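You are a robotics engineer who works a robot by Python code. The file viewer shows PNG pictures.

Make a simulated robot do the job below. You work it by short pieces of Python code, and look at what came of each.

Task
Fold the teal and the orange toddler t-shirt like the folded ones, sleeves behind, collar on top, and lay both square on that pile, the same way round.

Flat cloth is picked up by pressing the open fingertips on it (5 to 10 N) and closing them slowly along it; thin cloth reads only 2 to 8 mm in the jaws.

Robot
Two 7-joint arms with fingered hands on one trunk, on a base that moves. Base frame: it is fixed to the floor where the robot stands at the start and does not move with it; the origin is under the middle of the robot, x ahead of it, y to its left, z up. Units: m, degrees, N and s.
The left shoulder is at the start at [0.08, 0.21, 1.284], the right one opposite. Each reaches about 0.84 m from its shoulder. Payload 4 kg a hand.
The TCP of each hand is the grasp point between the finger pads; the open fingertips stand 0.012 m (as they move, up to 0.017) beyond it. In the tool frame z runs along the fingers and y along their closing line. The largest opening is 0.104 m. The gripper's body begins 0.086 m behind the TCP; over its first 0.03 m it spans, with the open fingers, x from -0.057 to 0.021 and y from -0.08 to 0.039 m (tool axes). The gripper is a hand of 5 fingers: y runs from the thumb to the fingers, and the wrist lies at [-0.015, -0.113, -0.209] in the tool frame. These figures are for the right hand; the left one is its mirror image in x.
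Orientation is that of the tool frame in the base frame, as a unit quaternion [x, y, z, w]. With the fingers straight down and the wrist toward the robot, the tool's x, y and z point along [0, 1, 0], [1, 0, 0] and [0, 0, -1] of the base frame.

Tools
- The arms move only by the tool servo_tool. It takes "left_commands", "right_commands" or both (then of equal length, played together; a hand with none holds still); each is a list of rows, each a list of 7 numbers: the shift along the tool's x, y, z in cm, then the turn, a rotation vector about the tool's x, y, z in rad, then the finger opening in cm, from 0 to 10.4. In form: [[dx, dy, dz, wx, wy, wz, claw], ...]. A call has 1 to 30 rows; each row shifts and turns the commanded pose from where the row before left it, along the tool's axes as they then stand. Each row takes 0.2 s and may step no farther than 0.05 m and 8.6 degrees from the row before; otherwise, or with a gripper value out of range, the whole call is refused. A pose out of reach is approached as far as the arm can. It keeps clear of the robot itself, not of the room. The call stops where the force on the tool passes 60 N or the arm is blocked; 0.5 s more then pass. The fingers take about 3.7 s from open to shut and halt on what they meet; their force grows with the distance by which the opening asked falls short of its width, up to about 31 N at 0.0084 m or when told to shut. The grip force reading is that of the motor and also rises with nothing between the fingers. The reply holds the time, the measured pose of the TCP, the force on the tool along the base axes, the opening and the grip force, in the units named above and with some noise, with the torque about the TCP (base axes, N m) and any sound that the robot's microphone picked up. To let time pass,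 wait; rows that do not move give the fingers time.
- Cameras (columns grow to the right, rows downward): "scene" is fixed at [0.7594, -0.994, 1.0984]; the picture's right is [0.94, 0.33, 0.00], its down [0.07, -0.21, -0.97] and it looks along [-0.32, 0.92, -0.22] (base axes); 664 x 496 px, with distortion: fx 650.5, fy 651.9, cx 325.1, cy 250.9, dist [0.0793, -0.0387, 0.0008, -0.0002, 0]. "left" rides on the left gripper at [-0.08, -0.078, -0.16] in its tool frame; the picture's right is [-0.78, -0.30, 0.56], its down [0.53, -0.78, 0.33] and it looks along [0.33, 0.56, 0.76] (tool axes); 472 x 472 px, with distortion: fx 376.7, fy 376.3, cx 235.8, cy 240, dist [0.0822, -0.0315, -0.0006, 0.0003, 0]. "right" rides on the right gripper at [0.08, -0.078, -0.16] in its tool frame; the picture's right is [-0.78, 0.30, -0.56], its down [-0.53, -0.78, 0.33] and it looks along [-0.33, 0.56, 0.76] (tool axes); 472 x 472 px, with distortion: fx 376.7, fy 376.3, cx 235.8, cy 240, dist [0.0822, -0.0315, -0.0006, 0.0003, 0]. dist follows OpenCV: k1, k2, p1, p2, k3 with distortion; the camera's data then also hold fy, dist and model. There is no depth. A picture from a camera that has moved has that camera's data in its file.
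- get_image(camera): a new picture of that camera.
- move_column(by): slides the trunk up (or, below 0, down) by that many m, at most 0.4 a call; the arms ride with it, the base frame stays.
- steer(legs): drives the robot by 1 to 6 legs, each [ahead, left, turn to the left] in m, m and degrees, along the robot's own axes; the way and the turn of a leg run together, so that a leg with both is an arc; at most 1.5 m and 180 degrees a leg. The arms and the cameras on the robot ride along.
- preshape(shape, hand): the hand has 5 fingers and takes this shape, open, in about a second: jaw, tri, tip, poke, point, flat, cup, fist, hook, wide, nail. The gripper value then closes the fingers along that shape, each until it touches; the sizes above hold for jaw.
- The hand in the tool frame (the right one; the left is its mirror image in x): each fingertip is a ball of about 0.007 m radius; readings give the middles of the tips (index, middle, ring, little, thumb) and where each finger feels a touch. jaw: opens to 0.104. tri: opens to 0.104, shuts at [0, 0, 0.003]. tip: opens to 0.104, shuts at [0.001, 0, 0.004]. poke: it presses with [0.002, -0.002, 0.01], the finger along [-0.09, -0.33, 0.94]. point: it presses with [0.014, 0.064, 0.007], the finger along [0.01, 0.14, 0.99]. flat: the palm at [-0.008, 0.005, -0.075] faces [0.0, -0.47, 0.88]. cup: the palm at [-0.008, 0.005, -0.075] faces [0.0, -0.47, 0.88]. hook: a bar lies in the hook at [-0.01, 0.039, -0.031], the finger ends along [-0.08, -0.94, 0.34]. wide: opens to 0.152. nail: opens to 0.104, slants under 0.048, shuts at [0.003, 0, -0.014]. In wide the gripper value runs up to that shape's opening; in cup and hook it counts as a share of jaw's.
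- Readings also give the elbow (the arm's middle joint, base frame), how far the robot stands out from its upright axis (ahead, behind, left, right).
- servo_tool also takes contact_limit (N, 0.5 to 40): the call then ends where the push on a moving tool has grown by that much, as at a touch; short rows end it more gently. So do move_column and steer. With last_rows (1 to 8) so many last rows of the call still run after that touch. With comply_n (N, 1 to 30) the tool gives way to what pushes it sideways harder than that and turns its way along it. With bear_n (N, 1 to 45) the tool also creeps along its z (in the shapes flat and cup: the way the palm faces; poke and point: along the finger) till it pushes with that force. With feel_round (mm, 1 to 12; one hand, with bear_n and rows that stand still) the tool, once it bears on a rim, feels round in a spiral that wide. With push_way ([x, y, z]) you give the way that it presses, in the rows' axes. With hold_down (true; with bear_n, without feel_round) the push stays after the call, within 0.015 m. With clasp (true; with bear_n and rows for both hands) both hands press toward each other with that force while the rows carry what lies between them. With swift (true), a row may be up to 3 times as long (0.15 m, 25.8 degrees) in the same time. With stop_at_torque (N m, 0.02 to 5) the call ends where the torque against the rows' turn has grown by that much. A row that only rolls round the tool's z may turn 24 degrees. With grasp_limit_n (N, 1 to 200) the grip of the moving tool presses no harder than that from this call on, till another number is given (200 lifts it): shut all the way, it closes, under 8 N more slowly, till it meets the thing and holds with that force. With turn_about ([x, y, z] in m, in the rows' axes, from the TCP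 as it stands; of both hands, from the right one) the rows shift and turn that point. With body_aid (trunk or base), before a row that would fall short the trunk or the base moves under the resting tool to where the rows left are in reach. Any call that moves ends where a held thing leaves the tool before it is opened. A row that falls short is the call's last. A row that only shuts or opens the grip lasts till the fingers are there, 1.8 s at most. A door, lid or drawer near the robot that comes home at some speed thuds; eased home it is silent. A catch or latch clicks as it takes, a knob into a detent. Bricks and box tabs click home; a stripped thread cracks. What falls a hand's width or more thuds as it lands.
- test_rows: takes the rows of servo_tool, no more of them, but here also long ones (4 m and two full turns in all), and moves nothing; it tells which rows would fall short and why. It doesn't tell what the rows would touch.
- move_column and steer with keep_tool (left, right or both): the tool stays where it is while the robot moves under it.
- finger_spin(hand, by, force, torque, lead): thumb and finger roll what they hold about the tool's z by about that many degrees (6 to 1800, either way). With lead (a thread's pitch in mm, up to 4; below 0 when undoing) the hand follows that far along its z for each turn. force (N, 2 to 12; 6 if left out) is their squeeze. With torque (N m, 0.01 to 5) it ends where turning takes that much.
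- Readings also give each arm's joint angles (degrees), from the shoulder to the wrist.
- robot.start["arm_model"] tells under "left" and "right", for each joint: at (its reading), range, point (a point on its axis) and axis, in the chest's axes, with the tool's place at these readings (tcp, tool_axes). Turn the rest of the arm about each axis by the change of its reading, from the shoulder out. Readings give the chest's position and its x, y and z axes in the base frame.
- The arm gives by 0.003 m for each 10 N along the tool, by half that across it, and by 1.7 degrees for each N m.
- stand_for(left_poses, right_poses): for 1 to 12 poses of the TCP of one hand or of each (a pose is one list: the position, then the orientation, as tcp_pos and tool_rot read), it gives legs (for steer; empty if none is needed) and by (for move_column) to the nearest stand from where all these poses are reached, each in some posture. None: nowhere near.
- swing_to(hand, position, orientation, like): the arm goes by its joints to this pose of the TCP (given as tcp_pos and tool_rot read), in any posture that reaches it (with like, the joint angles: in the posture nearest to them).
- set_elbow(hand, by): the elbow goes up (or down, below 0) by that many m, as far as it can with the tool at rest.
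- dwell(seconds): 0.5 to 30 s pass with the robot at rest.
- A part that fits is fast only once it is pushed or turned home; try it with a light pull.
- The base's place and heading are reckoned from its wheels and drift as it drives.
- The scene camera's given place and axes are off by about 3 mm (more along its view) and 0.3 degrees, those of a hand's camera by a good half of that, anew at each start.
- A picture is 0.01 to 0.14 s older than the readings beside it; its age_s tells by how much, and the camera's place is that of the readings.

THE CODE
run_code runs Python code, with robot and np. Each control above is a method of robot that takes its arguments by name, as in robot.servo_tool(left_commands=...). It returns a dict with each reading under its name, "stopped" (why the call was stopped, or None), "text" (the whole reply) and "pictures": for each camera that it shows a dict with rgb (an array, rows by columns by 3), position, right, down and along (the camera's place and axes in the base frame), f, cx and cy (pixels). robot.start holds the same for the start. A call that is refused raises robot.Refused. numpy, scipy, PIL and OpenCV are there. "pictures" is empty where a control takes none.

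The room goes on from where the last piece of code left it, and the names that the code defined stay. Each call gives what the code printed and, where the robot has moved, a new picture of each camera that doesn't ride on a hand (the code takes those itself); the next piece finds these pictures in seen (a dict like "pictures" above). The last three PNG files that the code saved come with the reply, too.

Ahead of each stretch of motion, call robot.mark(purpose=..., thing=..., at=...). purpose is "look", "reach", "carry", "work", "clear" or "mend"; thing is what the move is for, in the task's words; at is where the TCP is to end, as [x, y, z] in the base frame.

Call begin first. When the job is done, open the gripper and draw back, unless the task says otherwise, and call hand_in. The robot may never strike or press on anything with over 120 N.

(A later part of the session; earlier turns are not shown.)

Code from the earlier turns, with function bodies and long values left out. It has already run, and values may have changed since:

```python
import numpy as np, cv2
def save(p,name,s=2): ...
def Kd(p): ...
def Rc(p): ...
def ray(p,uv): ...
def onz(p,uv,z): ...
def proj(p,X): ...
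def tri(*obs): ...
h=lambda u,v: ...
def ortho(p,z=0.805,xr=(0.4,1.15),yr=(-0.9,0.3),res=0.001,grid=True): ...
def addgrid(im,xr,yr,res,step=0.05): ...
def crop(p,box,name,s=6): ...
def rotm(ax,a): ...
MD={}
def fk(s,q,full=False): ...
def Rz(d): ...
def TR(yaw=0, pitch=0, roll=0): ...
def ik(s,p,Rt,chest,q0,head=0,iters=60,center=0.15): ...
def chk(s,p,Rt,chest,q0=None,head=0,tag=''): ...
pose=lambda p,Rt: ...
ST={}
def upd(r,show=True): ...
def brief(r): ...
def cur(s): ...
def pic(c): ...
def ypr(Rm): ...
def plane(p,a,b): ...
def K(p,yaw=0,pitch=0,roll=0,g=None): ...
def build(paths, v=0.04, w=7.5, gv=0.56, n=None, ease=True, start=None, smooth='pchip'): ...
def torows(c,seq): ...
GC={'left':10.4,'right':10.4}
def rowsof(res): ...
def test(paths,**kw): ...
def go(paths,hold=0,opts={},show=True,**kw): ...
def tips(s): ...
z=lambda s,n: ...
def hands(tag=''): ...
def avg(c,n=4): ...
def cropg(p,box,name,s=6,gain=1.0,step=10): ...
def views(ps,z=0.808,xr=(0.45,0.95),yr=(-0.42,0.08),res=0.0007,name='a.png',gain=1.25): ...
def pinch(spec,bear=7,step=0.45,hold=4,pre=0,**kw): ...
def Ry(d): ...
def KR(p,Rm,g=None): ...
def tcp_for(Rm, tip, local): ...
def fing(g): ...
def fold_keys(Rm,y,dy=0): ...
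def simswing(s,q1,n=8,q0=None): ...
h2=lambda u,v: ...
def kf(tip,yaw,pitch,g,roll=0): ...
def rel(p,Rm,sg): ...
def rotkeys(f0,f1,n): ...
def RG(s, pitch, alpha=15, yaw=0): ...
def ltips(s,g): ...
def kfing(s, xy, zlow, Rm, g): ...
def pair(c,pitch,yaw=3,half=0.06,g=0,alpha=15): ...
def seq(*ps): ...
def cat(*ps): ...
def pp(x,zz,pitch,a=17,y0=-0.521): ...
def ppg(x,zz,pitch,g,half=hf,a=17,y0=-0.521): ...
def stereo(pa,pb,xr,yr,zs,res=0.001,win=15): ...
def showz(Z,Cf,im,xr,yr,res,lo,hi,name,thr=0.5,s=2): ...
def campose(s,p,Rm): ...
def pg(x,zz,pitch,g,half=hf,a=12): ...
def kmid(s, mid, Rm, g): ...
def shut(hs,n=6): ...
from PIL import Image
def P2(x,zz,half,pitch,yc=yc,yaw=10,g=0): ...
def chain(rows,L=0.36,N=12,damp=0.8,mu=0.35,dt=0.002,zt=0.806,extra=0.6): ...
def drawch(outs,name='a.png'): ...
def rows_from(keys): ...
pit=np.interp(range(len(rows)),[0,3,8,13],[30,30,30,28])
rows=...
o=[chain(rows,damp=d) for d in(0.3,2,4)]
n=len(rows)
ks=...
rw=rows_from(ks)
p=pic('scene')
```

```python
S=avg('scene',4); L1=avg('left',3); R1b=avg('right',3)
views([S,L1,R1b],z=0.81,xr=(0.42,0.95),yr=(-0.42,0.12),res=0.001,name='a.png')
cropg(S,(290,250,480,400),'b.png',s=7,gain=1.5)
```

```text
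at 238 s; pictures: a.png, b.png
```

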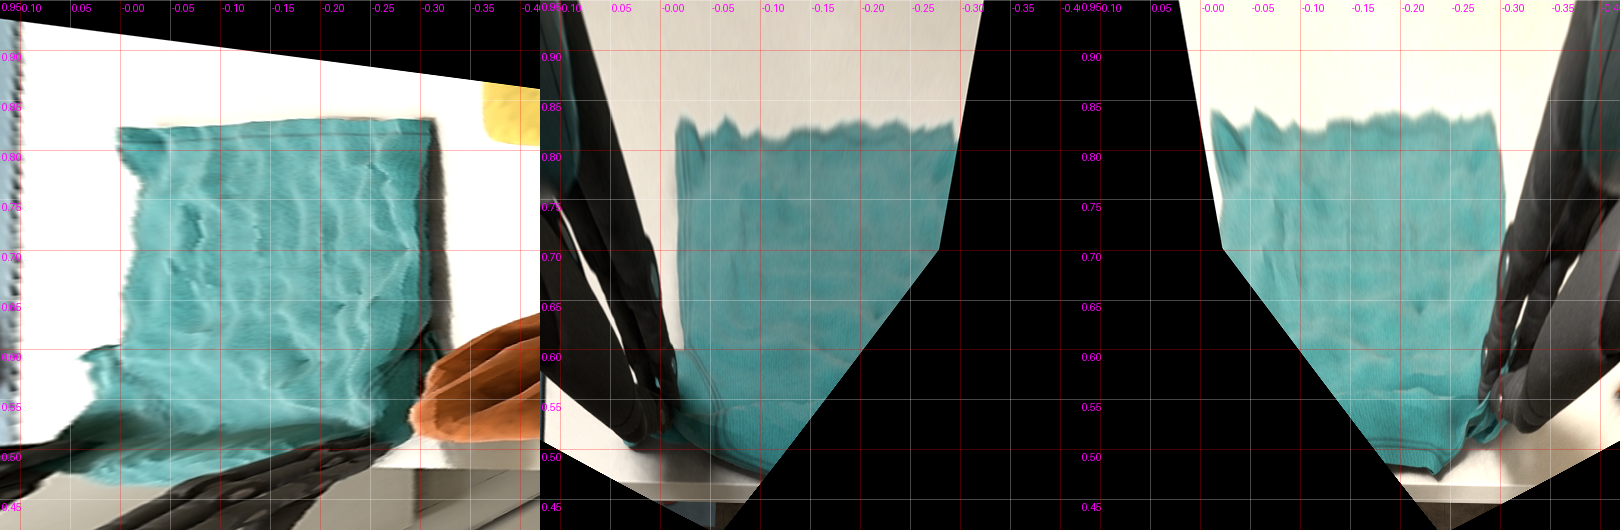

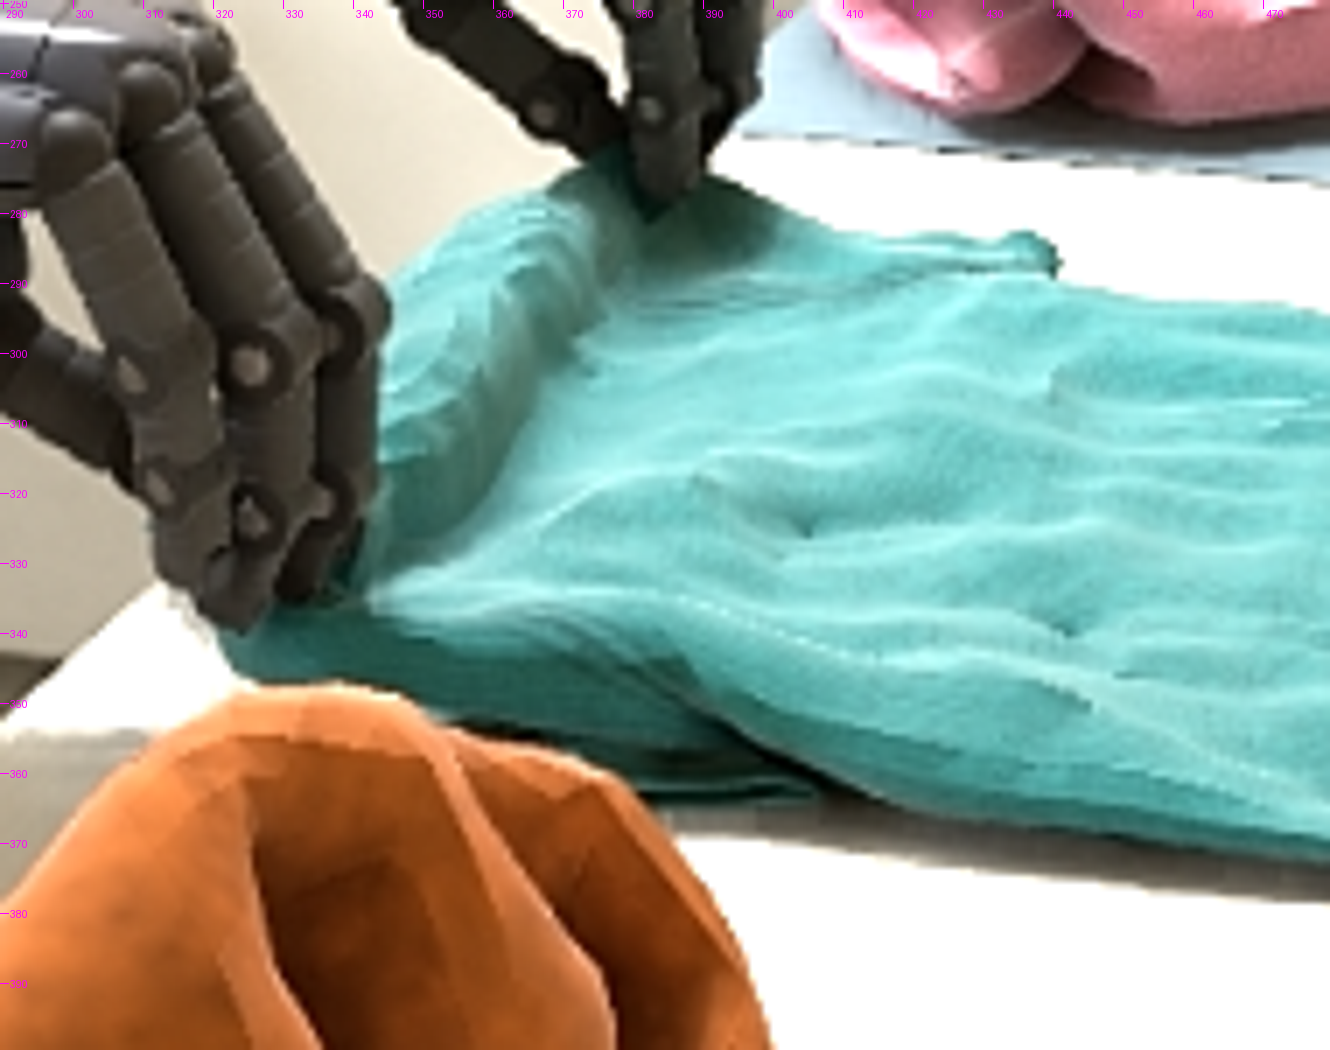

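```python
robot.mark(purpose='reach',thing='teal t-shirt right sleeve',at=[0.555,-0.305,0.815])
path={'right':[K((0.510,-0.2865,0.829),10,28,0,2.2),K((0.503,-0.295,0.865),22,20,0,3.6),K((0.545,-0.315,0.90),75,5,0,4.0)]}
t=test(path,v=0.03)
if 'every row is in reach' in t['text']:
    r=go(path,v=0.03,hold=1)
    L1,R1b=hands(); S=avg('scene',3)
    views([S,L1,R1b],z=0.81,xr=(0.42,0.95),yr=(-0.42,0.12),res=0.001,name='a.png')
    cropg(S,(290,250,480,400),'b.png',s=7,gain=1.5)
```

```text
16 rows: every row is in reach
right fingertips at the last pose, as now bent (base frame): [[0.542, -0.301, 0.895], [0.56, -0.311, 0.896], [0.572, -0.32, 0.899], [0.588, -0.323, 0.911], [0.546, -0.311, 0.902]]
t 242.0 stopped None
  left [0.5123, -0.0148, 0.8299] ypr [-10.4, 27.8, 0.3] F [1.5, -0.6, -1.4] w 0.001 gf 31.8 q [-4, -53, -5, 120, 28, -2, -33] elb [0.038, 0.075, 1.06]
  right [0.5456, -0.315, 0.8993] ypr [75.1, 5.4, 0.1] F [-0.2, -1.2, -0.3] w 0.0401 gf 0.1 q [-93, -16, 103, 116, 61, -103, -61] elb [0.272, -0.445, 0.935]
   err right [ 0.0006 -0.     -0.0007]
right joints allow a turn about the tool's z of: [120.0, -30.0]
at 242 s; pictures: scene, hands.png, a.png, b.png
```

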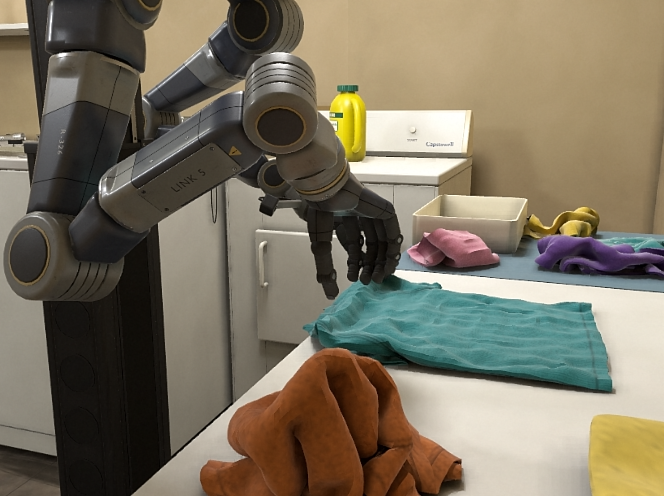

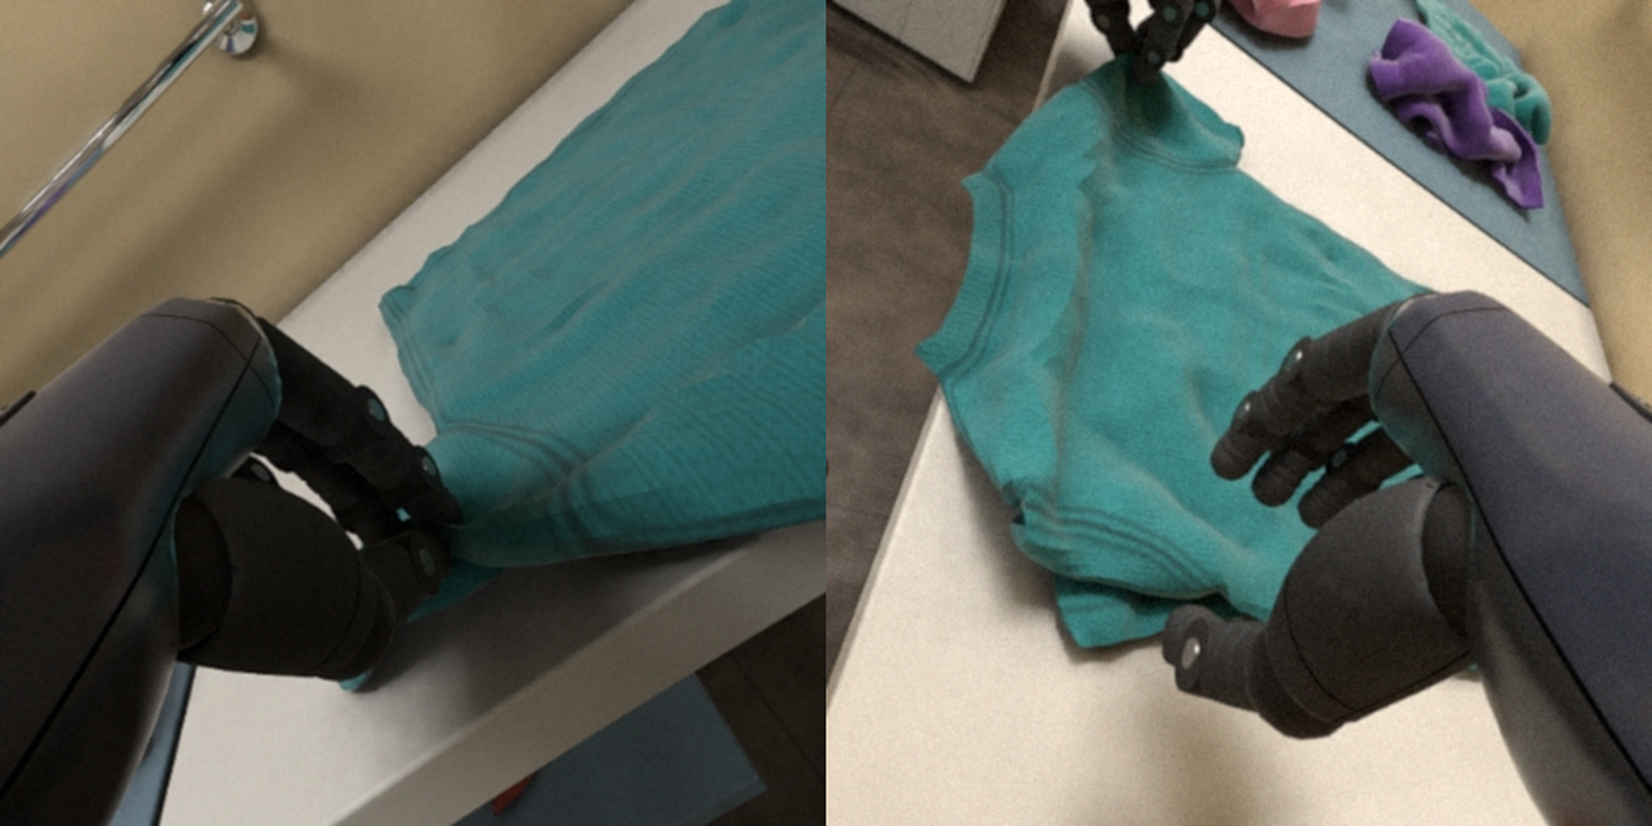

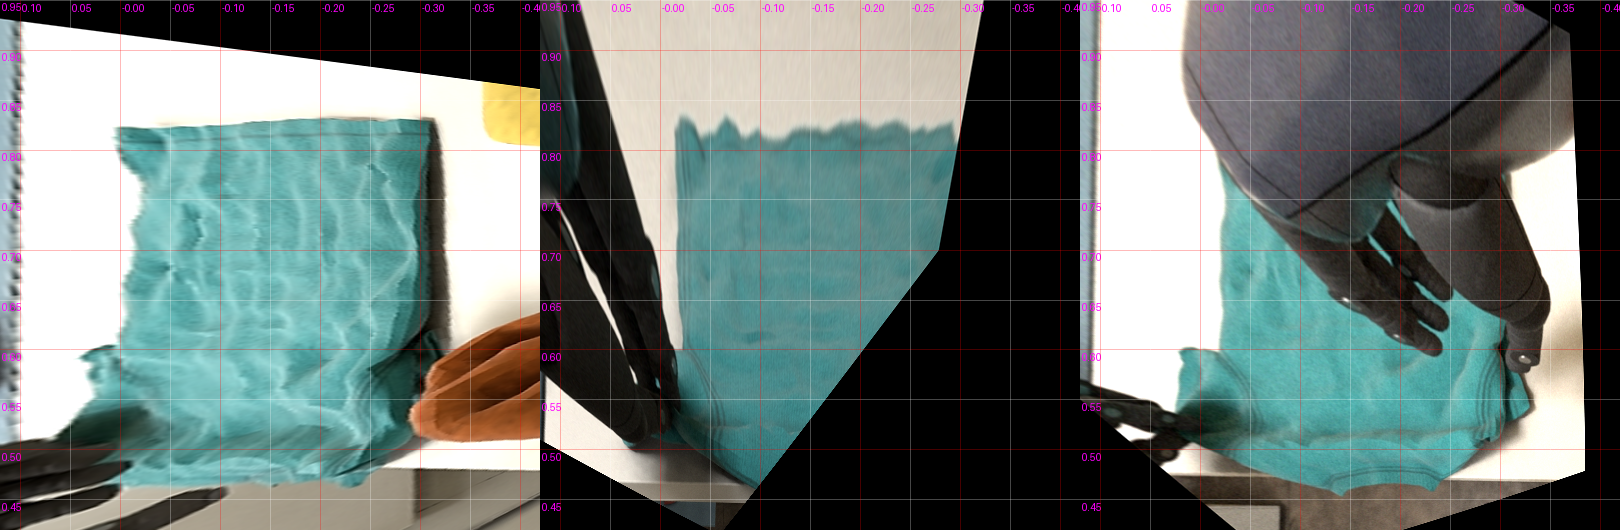

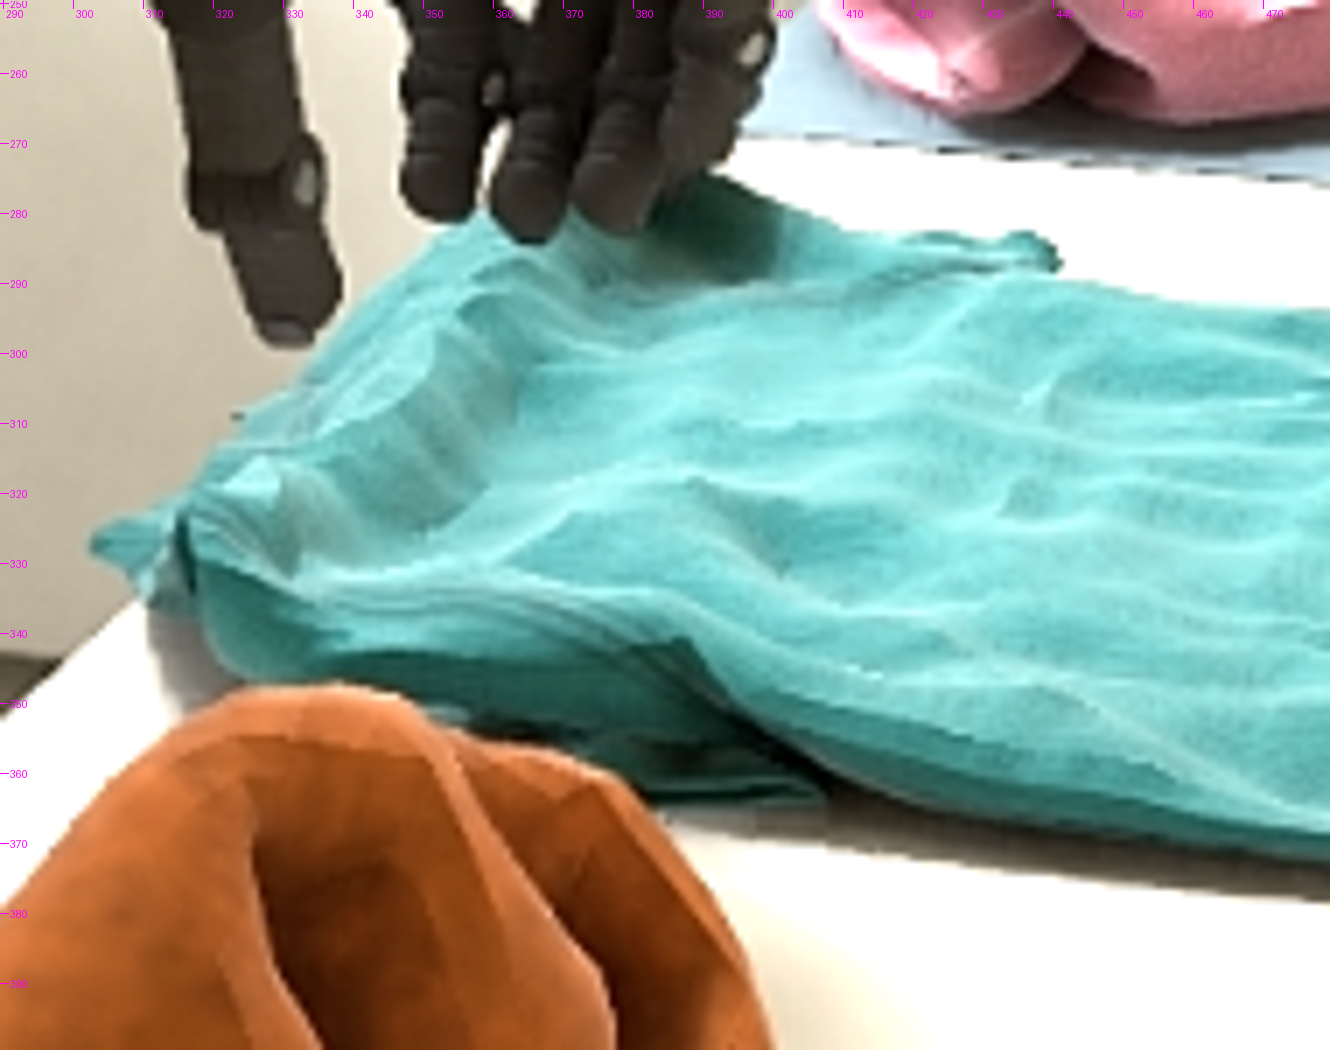

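```python
Rb=avg('right',6)
cropg(Rb,(80,250,280,400),'b.png',s=7,gain=1.7)
views([Rb],z=0.806,xr=(0.44,0.66),yr=(-0.40,-0.18),res=0.00025,name='a.png',gain=1.4)
print(tips('right'))
```

```text
[[ 0.5468 -0.2868  0.8975]
 [ 0.5637 -0.2914  0.8977]
 [ 0.5795 -0.2964  0.902 ]
 [ 0.5943 -0.2983  0.9134]
 [ 0.539  -0.3409  0.8941]]
at 242 s; pictures: b.png, a.png
```

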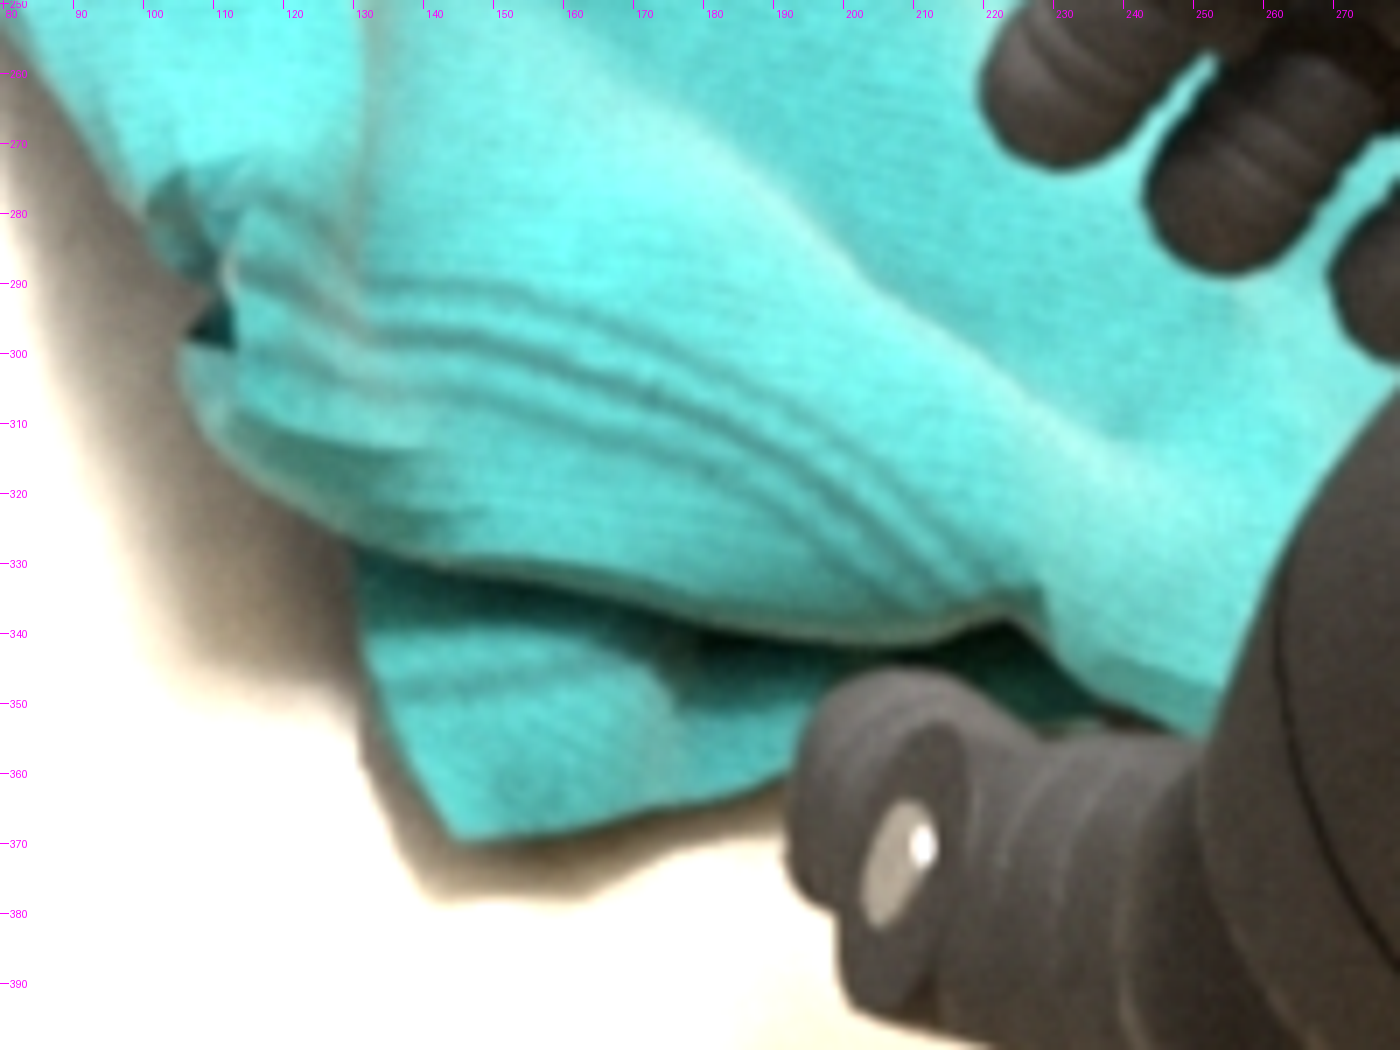

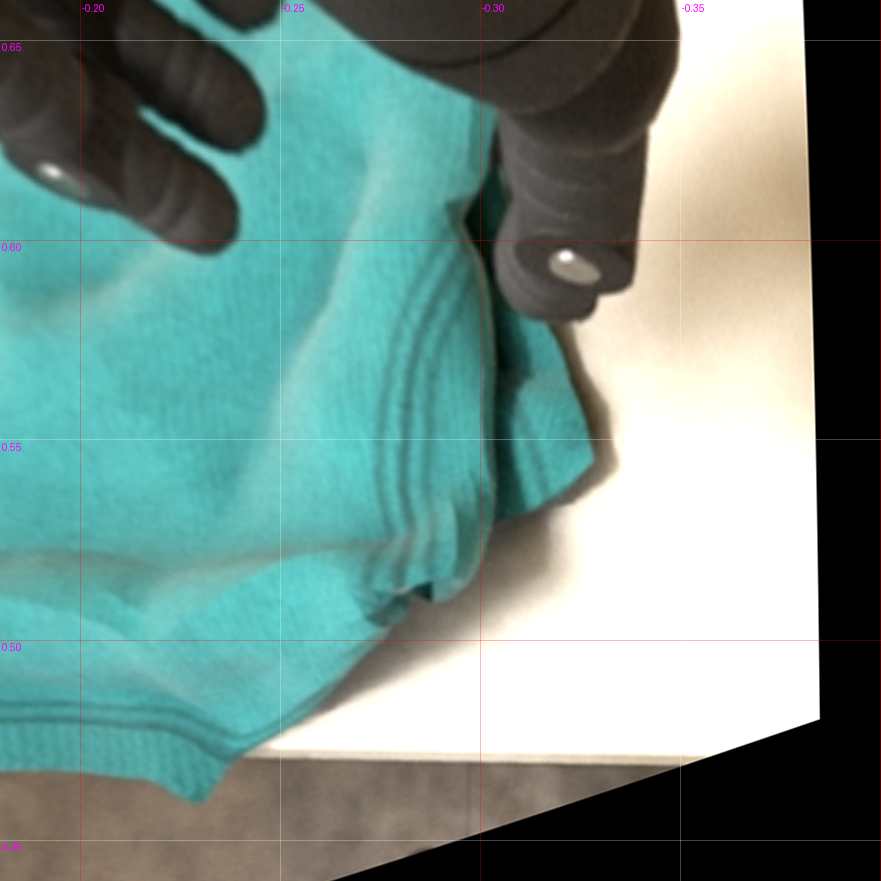

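```python
robot.mark(purpose='mend',thing='teal t-shirt right sleeve',at=[0.555,-0.375,0.813])
Rm=TR(88,-3,0)
path={'right':[kfing('right',(0.554,-0.333),0.84,Rm,2.0),kfing('right',(0.554,-0.329),0.821,Rm,2.0),kfing('right',(0.554,-0.319),0.818,Rm,2.0),kfing('right',(0.554,-0.318),0.8085,Rm,2.0)]}
print([k[0] for k in path['right']])
t=test(path,v=0.02)
if 'every row is in reach' in t['text']:
    r=go(path,v=0.02,hold=2); print(tips('right'))
    L1,R1b=hands()
```

```text
[array([ 0.55346512, -0.34974974,  0.84538354]), array([ 0.55346512, -0.34574974,  0.82638354]), array([ 0.55346512, -0.33574974,  0.82338354]), array([ 0.55346512, -0.33474974,  0.81388354])]
8 rows: every row is in reach
right fingertips at the last pose, as now bent (base frame): [[0.548, -0.309, 0.808], [0.565, -0.309, 0.808], [0.582, -0.31, 0.812], [0.597, -0.307, 0.824], [0.552, -0.363, 0.812]]
t 244.6 stopped None
  left [0.5123, -0.0149, 0.8299] ypr [-10.4, 27.8, 0.3] F [1.4, -0.6, -1.1] w 0.001 gf 30.7 q [-4, -53, -5, 120, 28, -2, -33] elb [0.038, 0.075, 1.061]
  right [0.5537, -0.3355, 0.8143] ypr [87.9, -3.4, -0.1] F [0.6, -0.9, 2.3] w 0.0192 gf 0.0 q [-95, -28, 89, 102, 61, -91, -73] elb [0.28, -0.505, 0.96]
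   err right [ 0.0002 -0.0008  0.0004]
right joints allow a turn about the tool's z of: [160.0, -10.0]
[[ 0.5487 -0.3189  0.8103]
 [ 0.5652 -0.3187  0.8091]
 [ 0.5823 -0.3183  0.8134]
 [ 0.5973 -0.3163  0.8255]
 [ 0.553  -0.3537  0.8127]]
at 245 s; pictures: scene, hands.png
```

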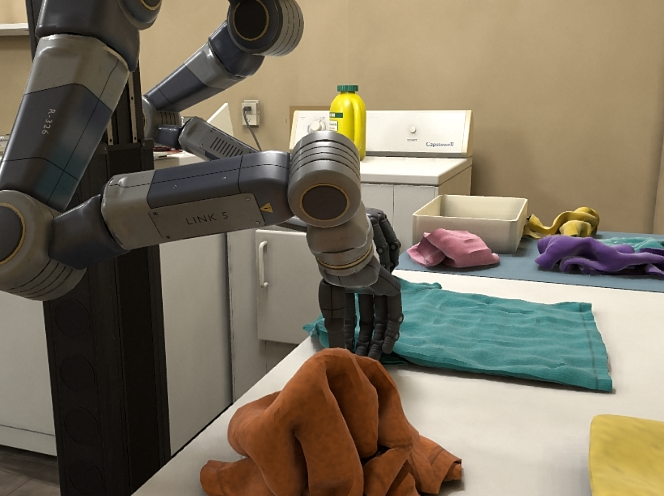

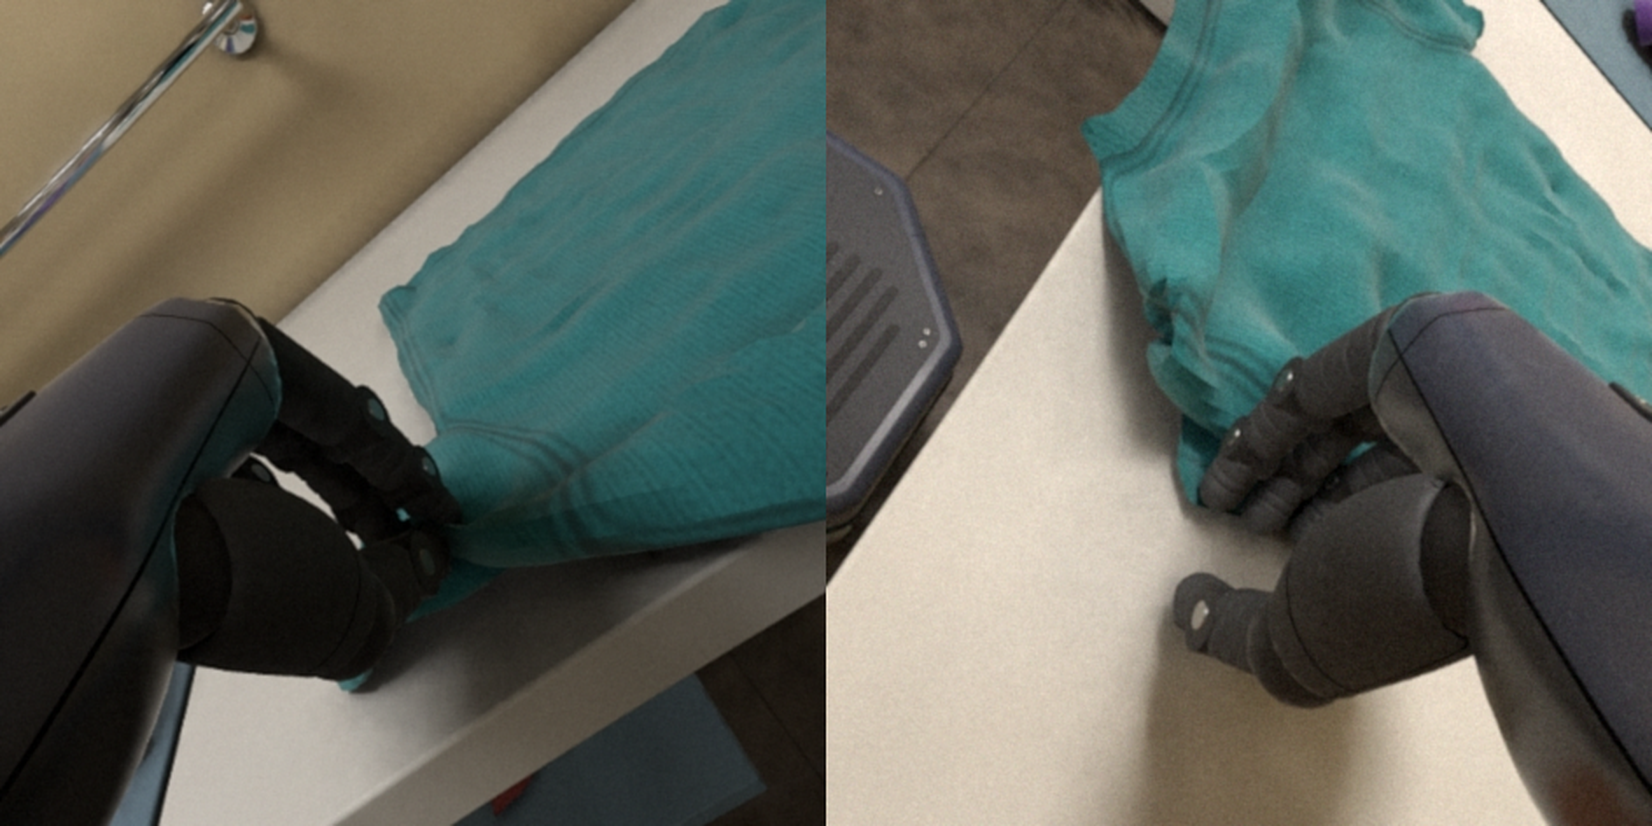

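```python
def rel(s,d,g=None,dR=None):
    p,Rm,_=cur(s); return KR(p+np.array(d),Rm if dR is None else dR@Rm,g)
path={'right':[rel('right',(0,-0.005,-0.001)),rel('right',(0,-0.05,-0.001))],'left':[rel('left',(0,0.002,0)),rel('left',(0,0.02,-0.004))]}
r=go(path,v=0.012,hold=1); print(tips('right'))
L1,R1b=hands(); S=avg('scene',3)
views([S,L1,R1b],z=0.81,xr=(0.42,0.95),yr=(-0.46,0.12),res=0.001,name='a.png')
```

```text
t 246.3 stopped None
  left [0.5121, 0.0057, 0.826] ypr [-10.2, 28.0, 0.3] F [0.6, -1.8, -0.2] w 0.001 gf 31.4 q [-10, -53, 1, 119, 30, -1, -30] elb [0.041, 0.101, 1.062]
  right [0.5537, -0.3842, 0.8145] ypr [87.9, -3.2, -0.1] F [-0.3, 0.7, 3.4] w 0.0191 gf 0.1 q [-91, -32, 91, 99, 66, -93, -80] elb [0.271, -0.522, 0.97]
   err right [0.     0.0013 0.0012]
   err left [-0.0002  0.0006  0.0001]
left joints allow a turn about the tool's z of: [50.0, -20.0]
right joints allow a turn about the tool's z of: [170.0, -20.0]
[[ 0.5484 -0.3668  0.8103]
 [ 0.5652 -0.3674  0.8093]
 [ 0.5823 -0.367   0.8137]
 [ 0.5973 -0.3651  0.8258]
 [ 0.553  -0.4024  0.8128]]
at 246 s; pictures: scene, hands.png, a.png
```

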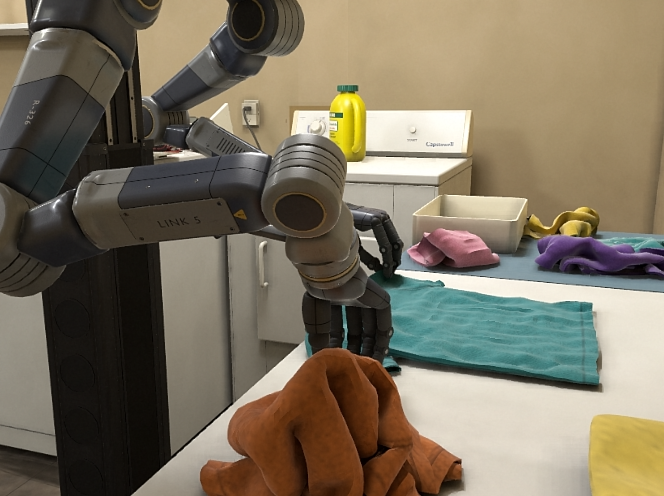

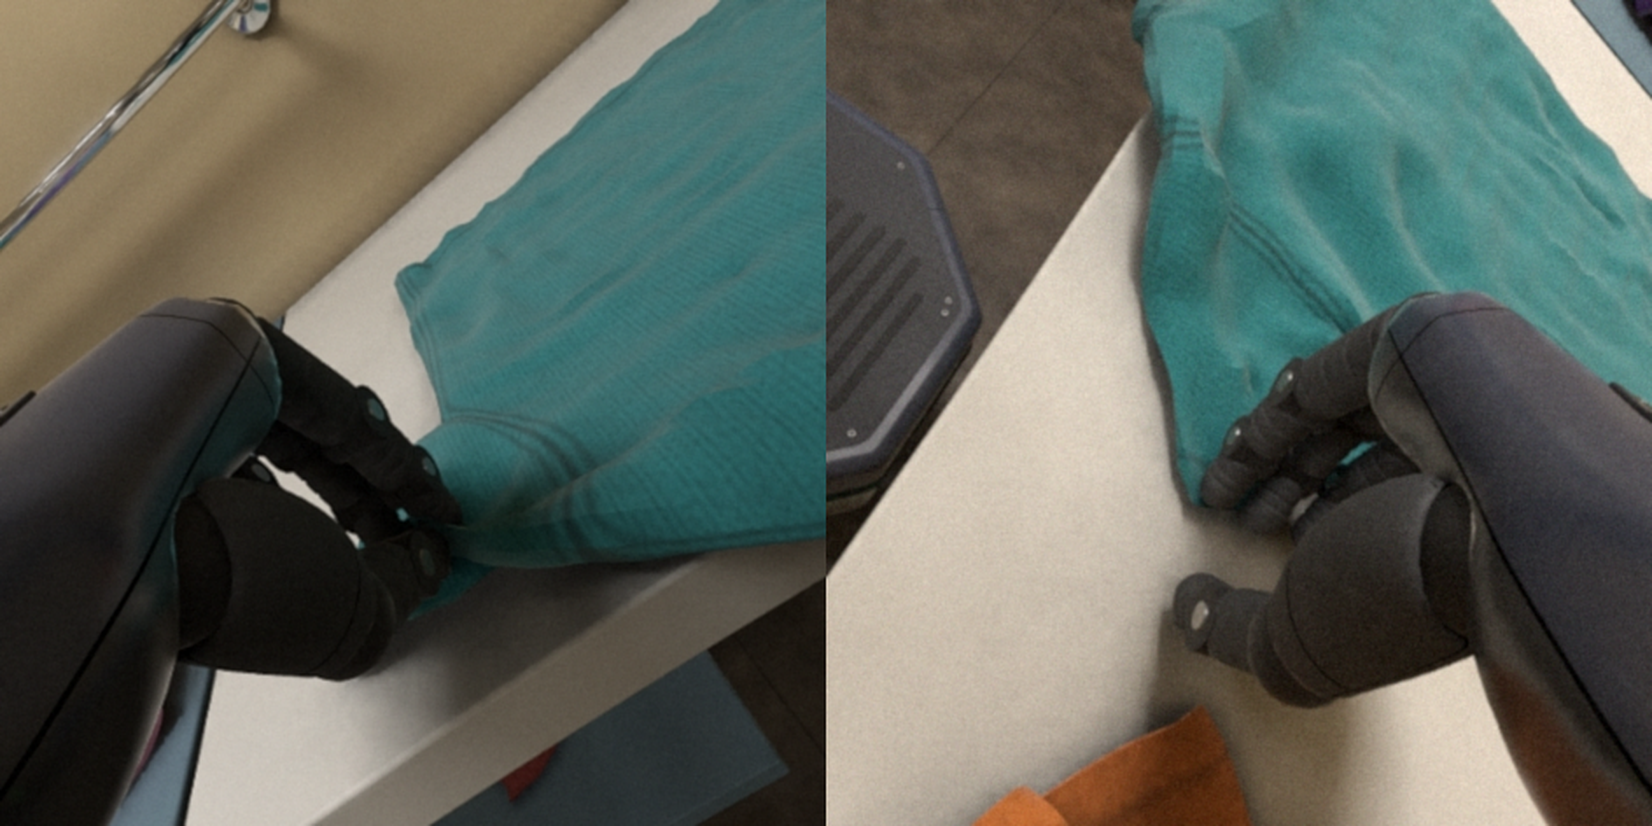

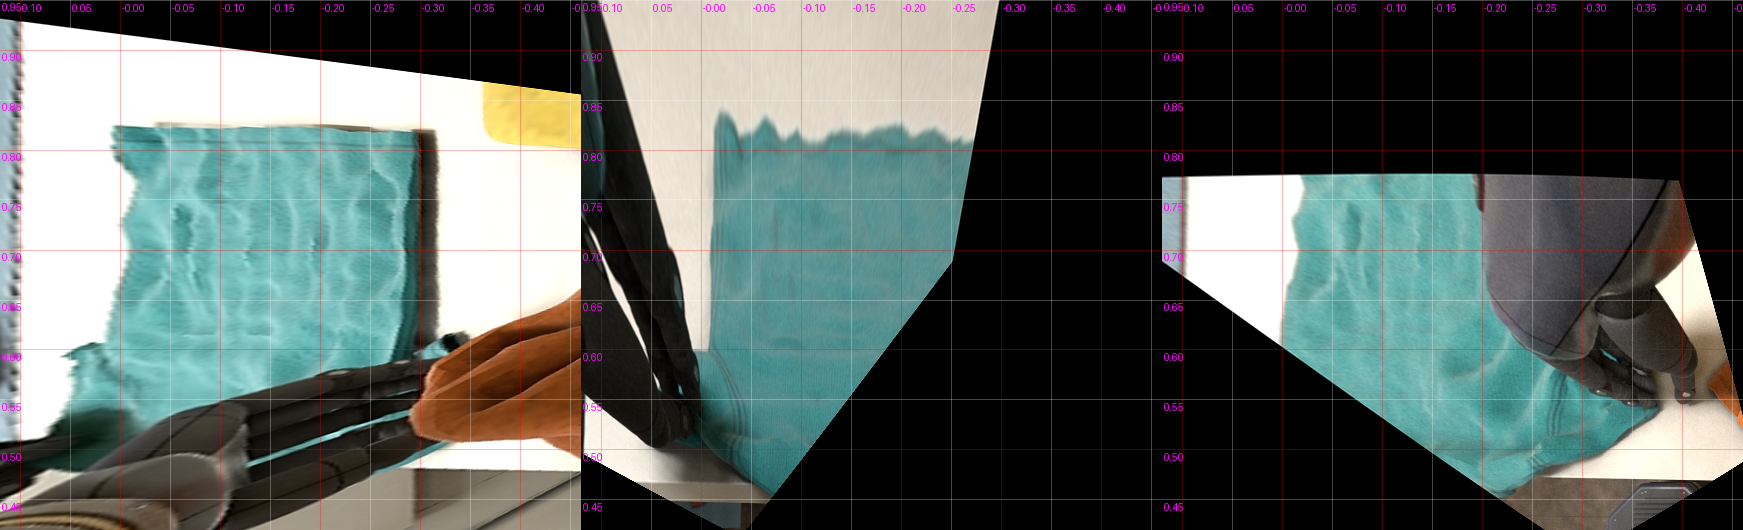

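```python
pl=cur('left')[0]; pr=cur('right')[0]
path={'left':[K(pl+[-0.002,0,-0.001],-10,28,0,2.2),K(pl+[-0.006,0,0.04],-15,20,0,3.4),K((0.66,-0.12,0.92),-55,8,0,3.4),K((0.795,-0.29,0.865),-88,0,0,3.4)],
      'right':[KR(pr+[0,0,0.004],cur('right')[1],2.2),K(pr+[0,0.004,0.025],88,0,0,3.2),K((0.558,-0.35,0.85),88,3,0,3.2),K((0.56,-0.34,0.85),88,3,0,3.2)]}
t=test(path,v=0.045)
def sidefold_keys(side,yc,hem,slv,sf=0.0865):
    # side: -1 right, +1 left. hem=(x,s_p), slv=(x,s_p): pinch places; returns keys of the carry
    hh,sh=('left','right') if side<0 else ('right','left')
    Y=lambda s_:yc+side*s_
    Lh=hem[1]-sf; Ls=slv[1]-sf; yh=side*88; ys=-side*88
    H=[K((hem[0],Y(hem[1]-0.006),0.838),yh,3,0,0),K((hem[0],Y(sf+0.018),0.858),yh,8,0,0),K((hem[0],Y(sf-0.004),0.868),yh,16,0,0),K((hem[0],Y(sf-0.028),0.852),yh,27,0,0),K((hem[0],Y(sf-Lh),0.826),yh,38,0,0)]
    zt=0.815+Ls
    Sx=[K((slv[0],Y(sf+Ls*0.90),0.815+Ls*0.42),ys,0,0,0),K((slv[0],Y(sf+Ls*0.5),0.815+Ls*0.85),ys,-6,0,0),K((slv[0],Y(sf-0.004),zt),ys,-14,0,0),K((slv[0],Y(sf-Ls*0.6),0.815+Ls*0.78),ys,-26,0,0),K((slv[0],Y(sf-Ls*0.96),0.838),ys,-36,0,0)]
    return {hh:H,sh:Sx}
full=cat(path,{'left':[K((0.795,-0.29,0.815),-88,0,0,3.4)],'right':[K((0.56,-0.34,0.815),88,3,0,3.2)]},sidefold_keys(-1,-0.151,(0.795,0.128),(0.56,0.17)))
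t=test(full,v=0.045)
```

```text
19 rows: every row is in reach
left fingertips at the last pose, as now bent (base frame): [[0.79, -0.298, 0.862], [0.806, -0.295, 0.864], [0.823, -0.29, 0.866], [0.838, -0.291, 0.878], [0.796, -0.288, 0.866]]
right fingertips at the last pose, as now bent (base frame): [[0.554, -0.324, 0.845], [0.571, -0.324, 0.845], [0.588, -0.324, 0.849], [0.603, -0.323, 0.861], [0.559, -0.359, 0.844]]
36 rows: right hand would fall short: row 25, 26, 27, 28, 29, 30 (row 25: joint 1 at its end (1 is at the shoulder); short by 0.016 m and 2.0 degrees; another posture of the arm reaches the last pose; with body_aid the robot looks for a place from which the rows are in reach)
left fingertips at the last pose, as now bent (base frame): [[0.789, -0.205, 0.829], [0.806, -0.201, 0.828], [0.823, -0.196, 0.827], [0.838, -0.189, 0.838], [0.796, -0.195, 0.825]]
right fingertips at the last pose, as now bent (base frame): [[0.554, -0.147, 0.822], [0.571, -0.147, 0.822], [0.588, -0.145, 0.825], [0.603, -0.137, 0.833], [0.559, -0.175, 0.844]]
at 246 s; pictures: scene
```

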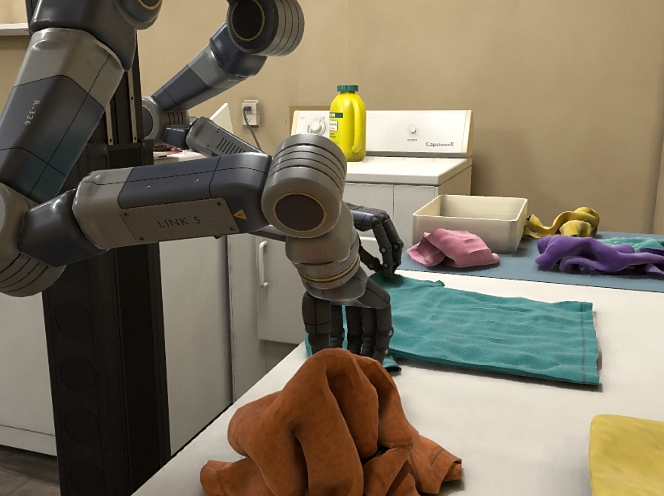

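```python
def postures(s,p,Rm,chest=None,n=120,seed=0):
    rng=np.random.default_rng(seed); m=MD[s]; chest=np.array(ST['chest position']) if chest is None else chest; out=[]
    for i in range(n):
        q0=m['rng'][:,0]+(m['rng'][:,1]-m['rng'][:,0])*rng.random(7)
        q,e,mg,pts=ik(s,p,Rm,chest,q0,center=0.15,iters=50)
        if e<0.002 and not any(np.abs(q-o[0]).max()<25 for o in out): out.append((q,mg,pts))
    for q,mg,pts in sorted(out,key=lambda o:-o[1]): print('  ',q.round(0),'marg %.0f'%mg,'elb',pts[3].round(2),'wr',pts[5].round(2))
    return out
def track(s,keys,q0=None,chest=None,sub=3,center=0.1):
    q=np.array(ST[s+'_joint angles'] if q0 is None else q0,float); chest=np.array(ST['chest position']) if chest is None else chest
    for k in keys:
        q,e,mg,pts=ik(s,k[0],k[1],chest,q,center=center,iters=40)
        print('  ',k[0].round(3),ypr(k[1]),q.round(0),'err %.3f marg %.0f'%(e,mg),'elb',pts[3].round(2))
    return q
sk=sidefold_keys(-1,-0.151,(0.795,0.128),(0.56,0.17))
print(ST['chest position'])
track('right',full['right'])
print('start'); postures('right',np.array((0.56,-0.34,0.815)),TR(88,3,0),n=60)
print('end'); postures('right',sk['right'][-1][0],sk['right'][-1][1],n=60);
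```

```text
[0.2091, -0.1532, 1.225]
   [ 0.554 -0.384  0.818] [87.9, -3.2, -0.1] [-92. -39.  86.  99.  72. -87. -77.] err 0.000 marg 15 elb [ 0.27 -0.55  0.99]
   [ 0.554 -0.38   0.84 ] [88.0, -0.0, 0.0] [-92. -42.  87. 100.  78. -87. -76.] err 0.000 marg 15 elb [ 0.28 -0.57  1.  ]
   [ 0.558 -0.35   0.85 ] [88.0, 3.0, -0.0] [-95. -41.  88. 101.  80. -85. -73.] err 0.000 marg 12 elb [ 0.29 -0.56  1.  ]
   [ 0.56 -0.34  0.85] [88.0, 3.0, -0.0] [-97. -41.  88. 102.  79. -84. -71.] err 0.000 marg 10 elb [ 0.29 -0.56  1.  ]
   [ 0.56  -0.34   0.815] [88.0, 3.0, -0.0] [-95. -37.  85.  97.  75. -83. -76.] err 0.000 marg 12 elb [ 0.28 -0.54  0.99]
   [ 0.56  -0.313  0.85 ] [88.0, -0.0, 0.0] [-102.  -39.   88.  105.   73.  -84.  -64.] err 0.000 marg 5 elb [ 0.31 -0.55  0.99]
   [ 0.56  -0.279  0.886] [88.0, -6.0, -0.0] [-106.  -45.   90.  111.   70.  -84.  -47.] err 0.061 marg 1 elb [ 0.33 -0.57  1.02]
   [ 0.56  -0.233  0.898] [88.0, -14.0, 0.0] [-106.  -50.   90.  115.   64.  -86.  -27.] err 0.170 marg 1 elb [ 0.33 -0.59  1.03]
   [ 0.56  -0.187  0.88 ] [88.0, -26.0, 0.0] [-106.  -45.   90.  116.   50.  -97.  -10.] err 0.296 marg 1 elb [ 0.33 -0.57  1.01]
   [ 0.56  -0.157  0.838] [88.0, -36.0, -0.0] [-106.  -35.   90.  109.   36. -104.   -5.] err 0.378 marg 1 elb [ 0.32 -0.53  0.98]
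start
   [  80.   56. -108.   97.   92.  -63.  -74.] marg 27 elb [ 0.31 -0.61  1.06] wr [ 0.57 -0.46  1.02]
   [  83.   45. -101.   97.  -97.   74.  105.] marg 24 elb [ 0.29 -0.58  1.02] wr [ 0.57 -0.46  1.02]
   [-27.  79. 127.  97. 117.  96.  10.] marg 19 elb [ 0.54 -0.21  1.18] wr [ 0.57 -0.46  1.02]
   [ -95.  -37.   85.   97. -104.   82.  104.] marg 12 elb [ 0.28 -0.55  0.99] wr [ 0.57 -0.46  1.02]
   [-95. -37.  84.  97.  76. -82. -76.] marg 12 elb [ 0.28 -0.55  0.99] wr [ 0.57 -0.46  1.02]
   [ -34.   68.  118.   97.  -51. -106. -163.] marg 9 elb [ 0.51 -0.19  1.12] wr [ 0.57 -0.46  1.02]
   [  68.   11.  -55.   97.   50. -107.  -88.] marg 8 elb [ 0.29 -0.41  0.93] wr [ 0.57 -0.46  1.02]
   [  54.   92. -142.   97.  -19.   27.   69.] marg 5 elb [ 0.45 -0.61  1.25] wr [ 0.57 -0.46  1.02]
   [  42.    7.  -25.   97. -135.  110.   88.] marg 5 elb [ 0.3  -0.38  0.93] wr [ 0.57 -0.46  1.02]
   [  25.    7.   -5.   97.   42. -112.  -94.] marg 3 elb [ 0.3  -0.37  0.93] wr [ 0.57 -0.46  1.02]
   [  16.    7.    4.   97. -139.  113.   85.] marg 2 elb [ 0.3  -0.37  0.93] wr [ 0.57 -0.46  1.02]
end
   [   4.   82. -114.   88.   82.  -65.   -1.] marg 33 elb [ 0.58 -0.4   1.19] wr [ 0.58 -0.13  1.07]
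   [ 10.  56. -87.  88.  56. -90. -10.] marg 25 elb [ 0.53 -0.42  1.06] wr [ 0.58 -0.13  1.07]
   [-83.  82. 113.  88.  99.  67.  83.] marg 24 elb [ 0.31 -0.06  1.19] wr [ 0.58 -0.13  1.07]
   [-87.  70. 102.  88. -69. -78. -94.] marg 20 elb [ 0.28 -0.08  1.13] wr [ 0.58 -0.13  1.07]
   [-85.  43.  71.  88. 140. 101. 102.] marg 14 elb [ 0.29 -0.16  1.  ] wr [ 0.58 -0.13  1.07]
   [ 92. -53. -95.  88. -52. -93. -86.] marg 13 elb [ 0.28 -0.12  1.04] wr [ 0.58 -0.13  1.07]
   [   7.   45.  -74.   88. -136.   99.  162.] marg 10 elb [ 0.49 -0.41  1.01] wr [ 0.58 -0.13  1.07]
   [ 92. -57. -91.  88. 124.  90.  92.] marg 9 elb [ 0.28 -0.11  1.06] wr [ 0.58 -0.13  1.07]
   [ -17.   26.  -29.   88.   14. -110.  -38.] marg 5 elb [ 0.4  -0.34  0.95] wr [ 0.58 -0.13  1.07]
   [ -52.   24.   17.   88.   -6. -111.  -54.] marg 4 elb [ 0.35 -0.28  0.94] wr [ 0.58 -0.13  1.07]
at 246 s; pictures: none, as the robot has not moved
```

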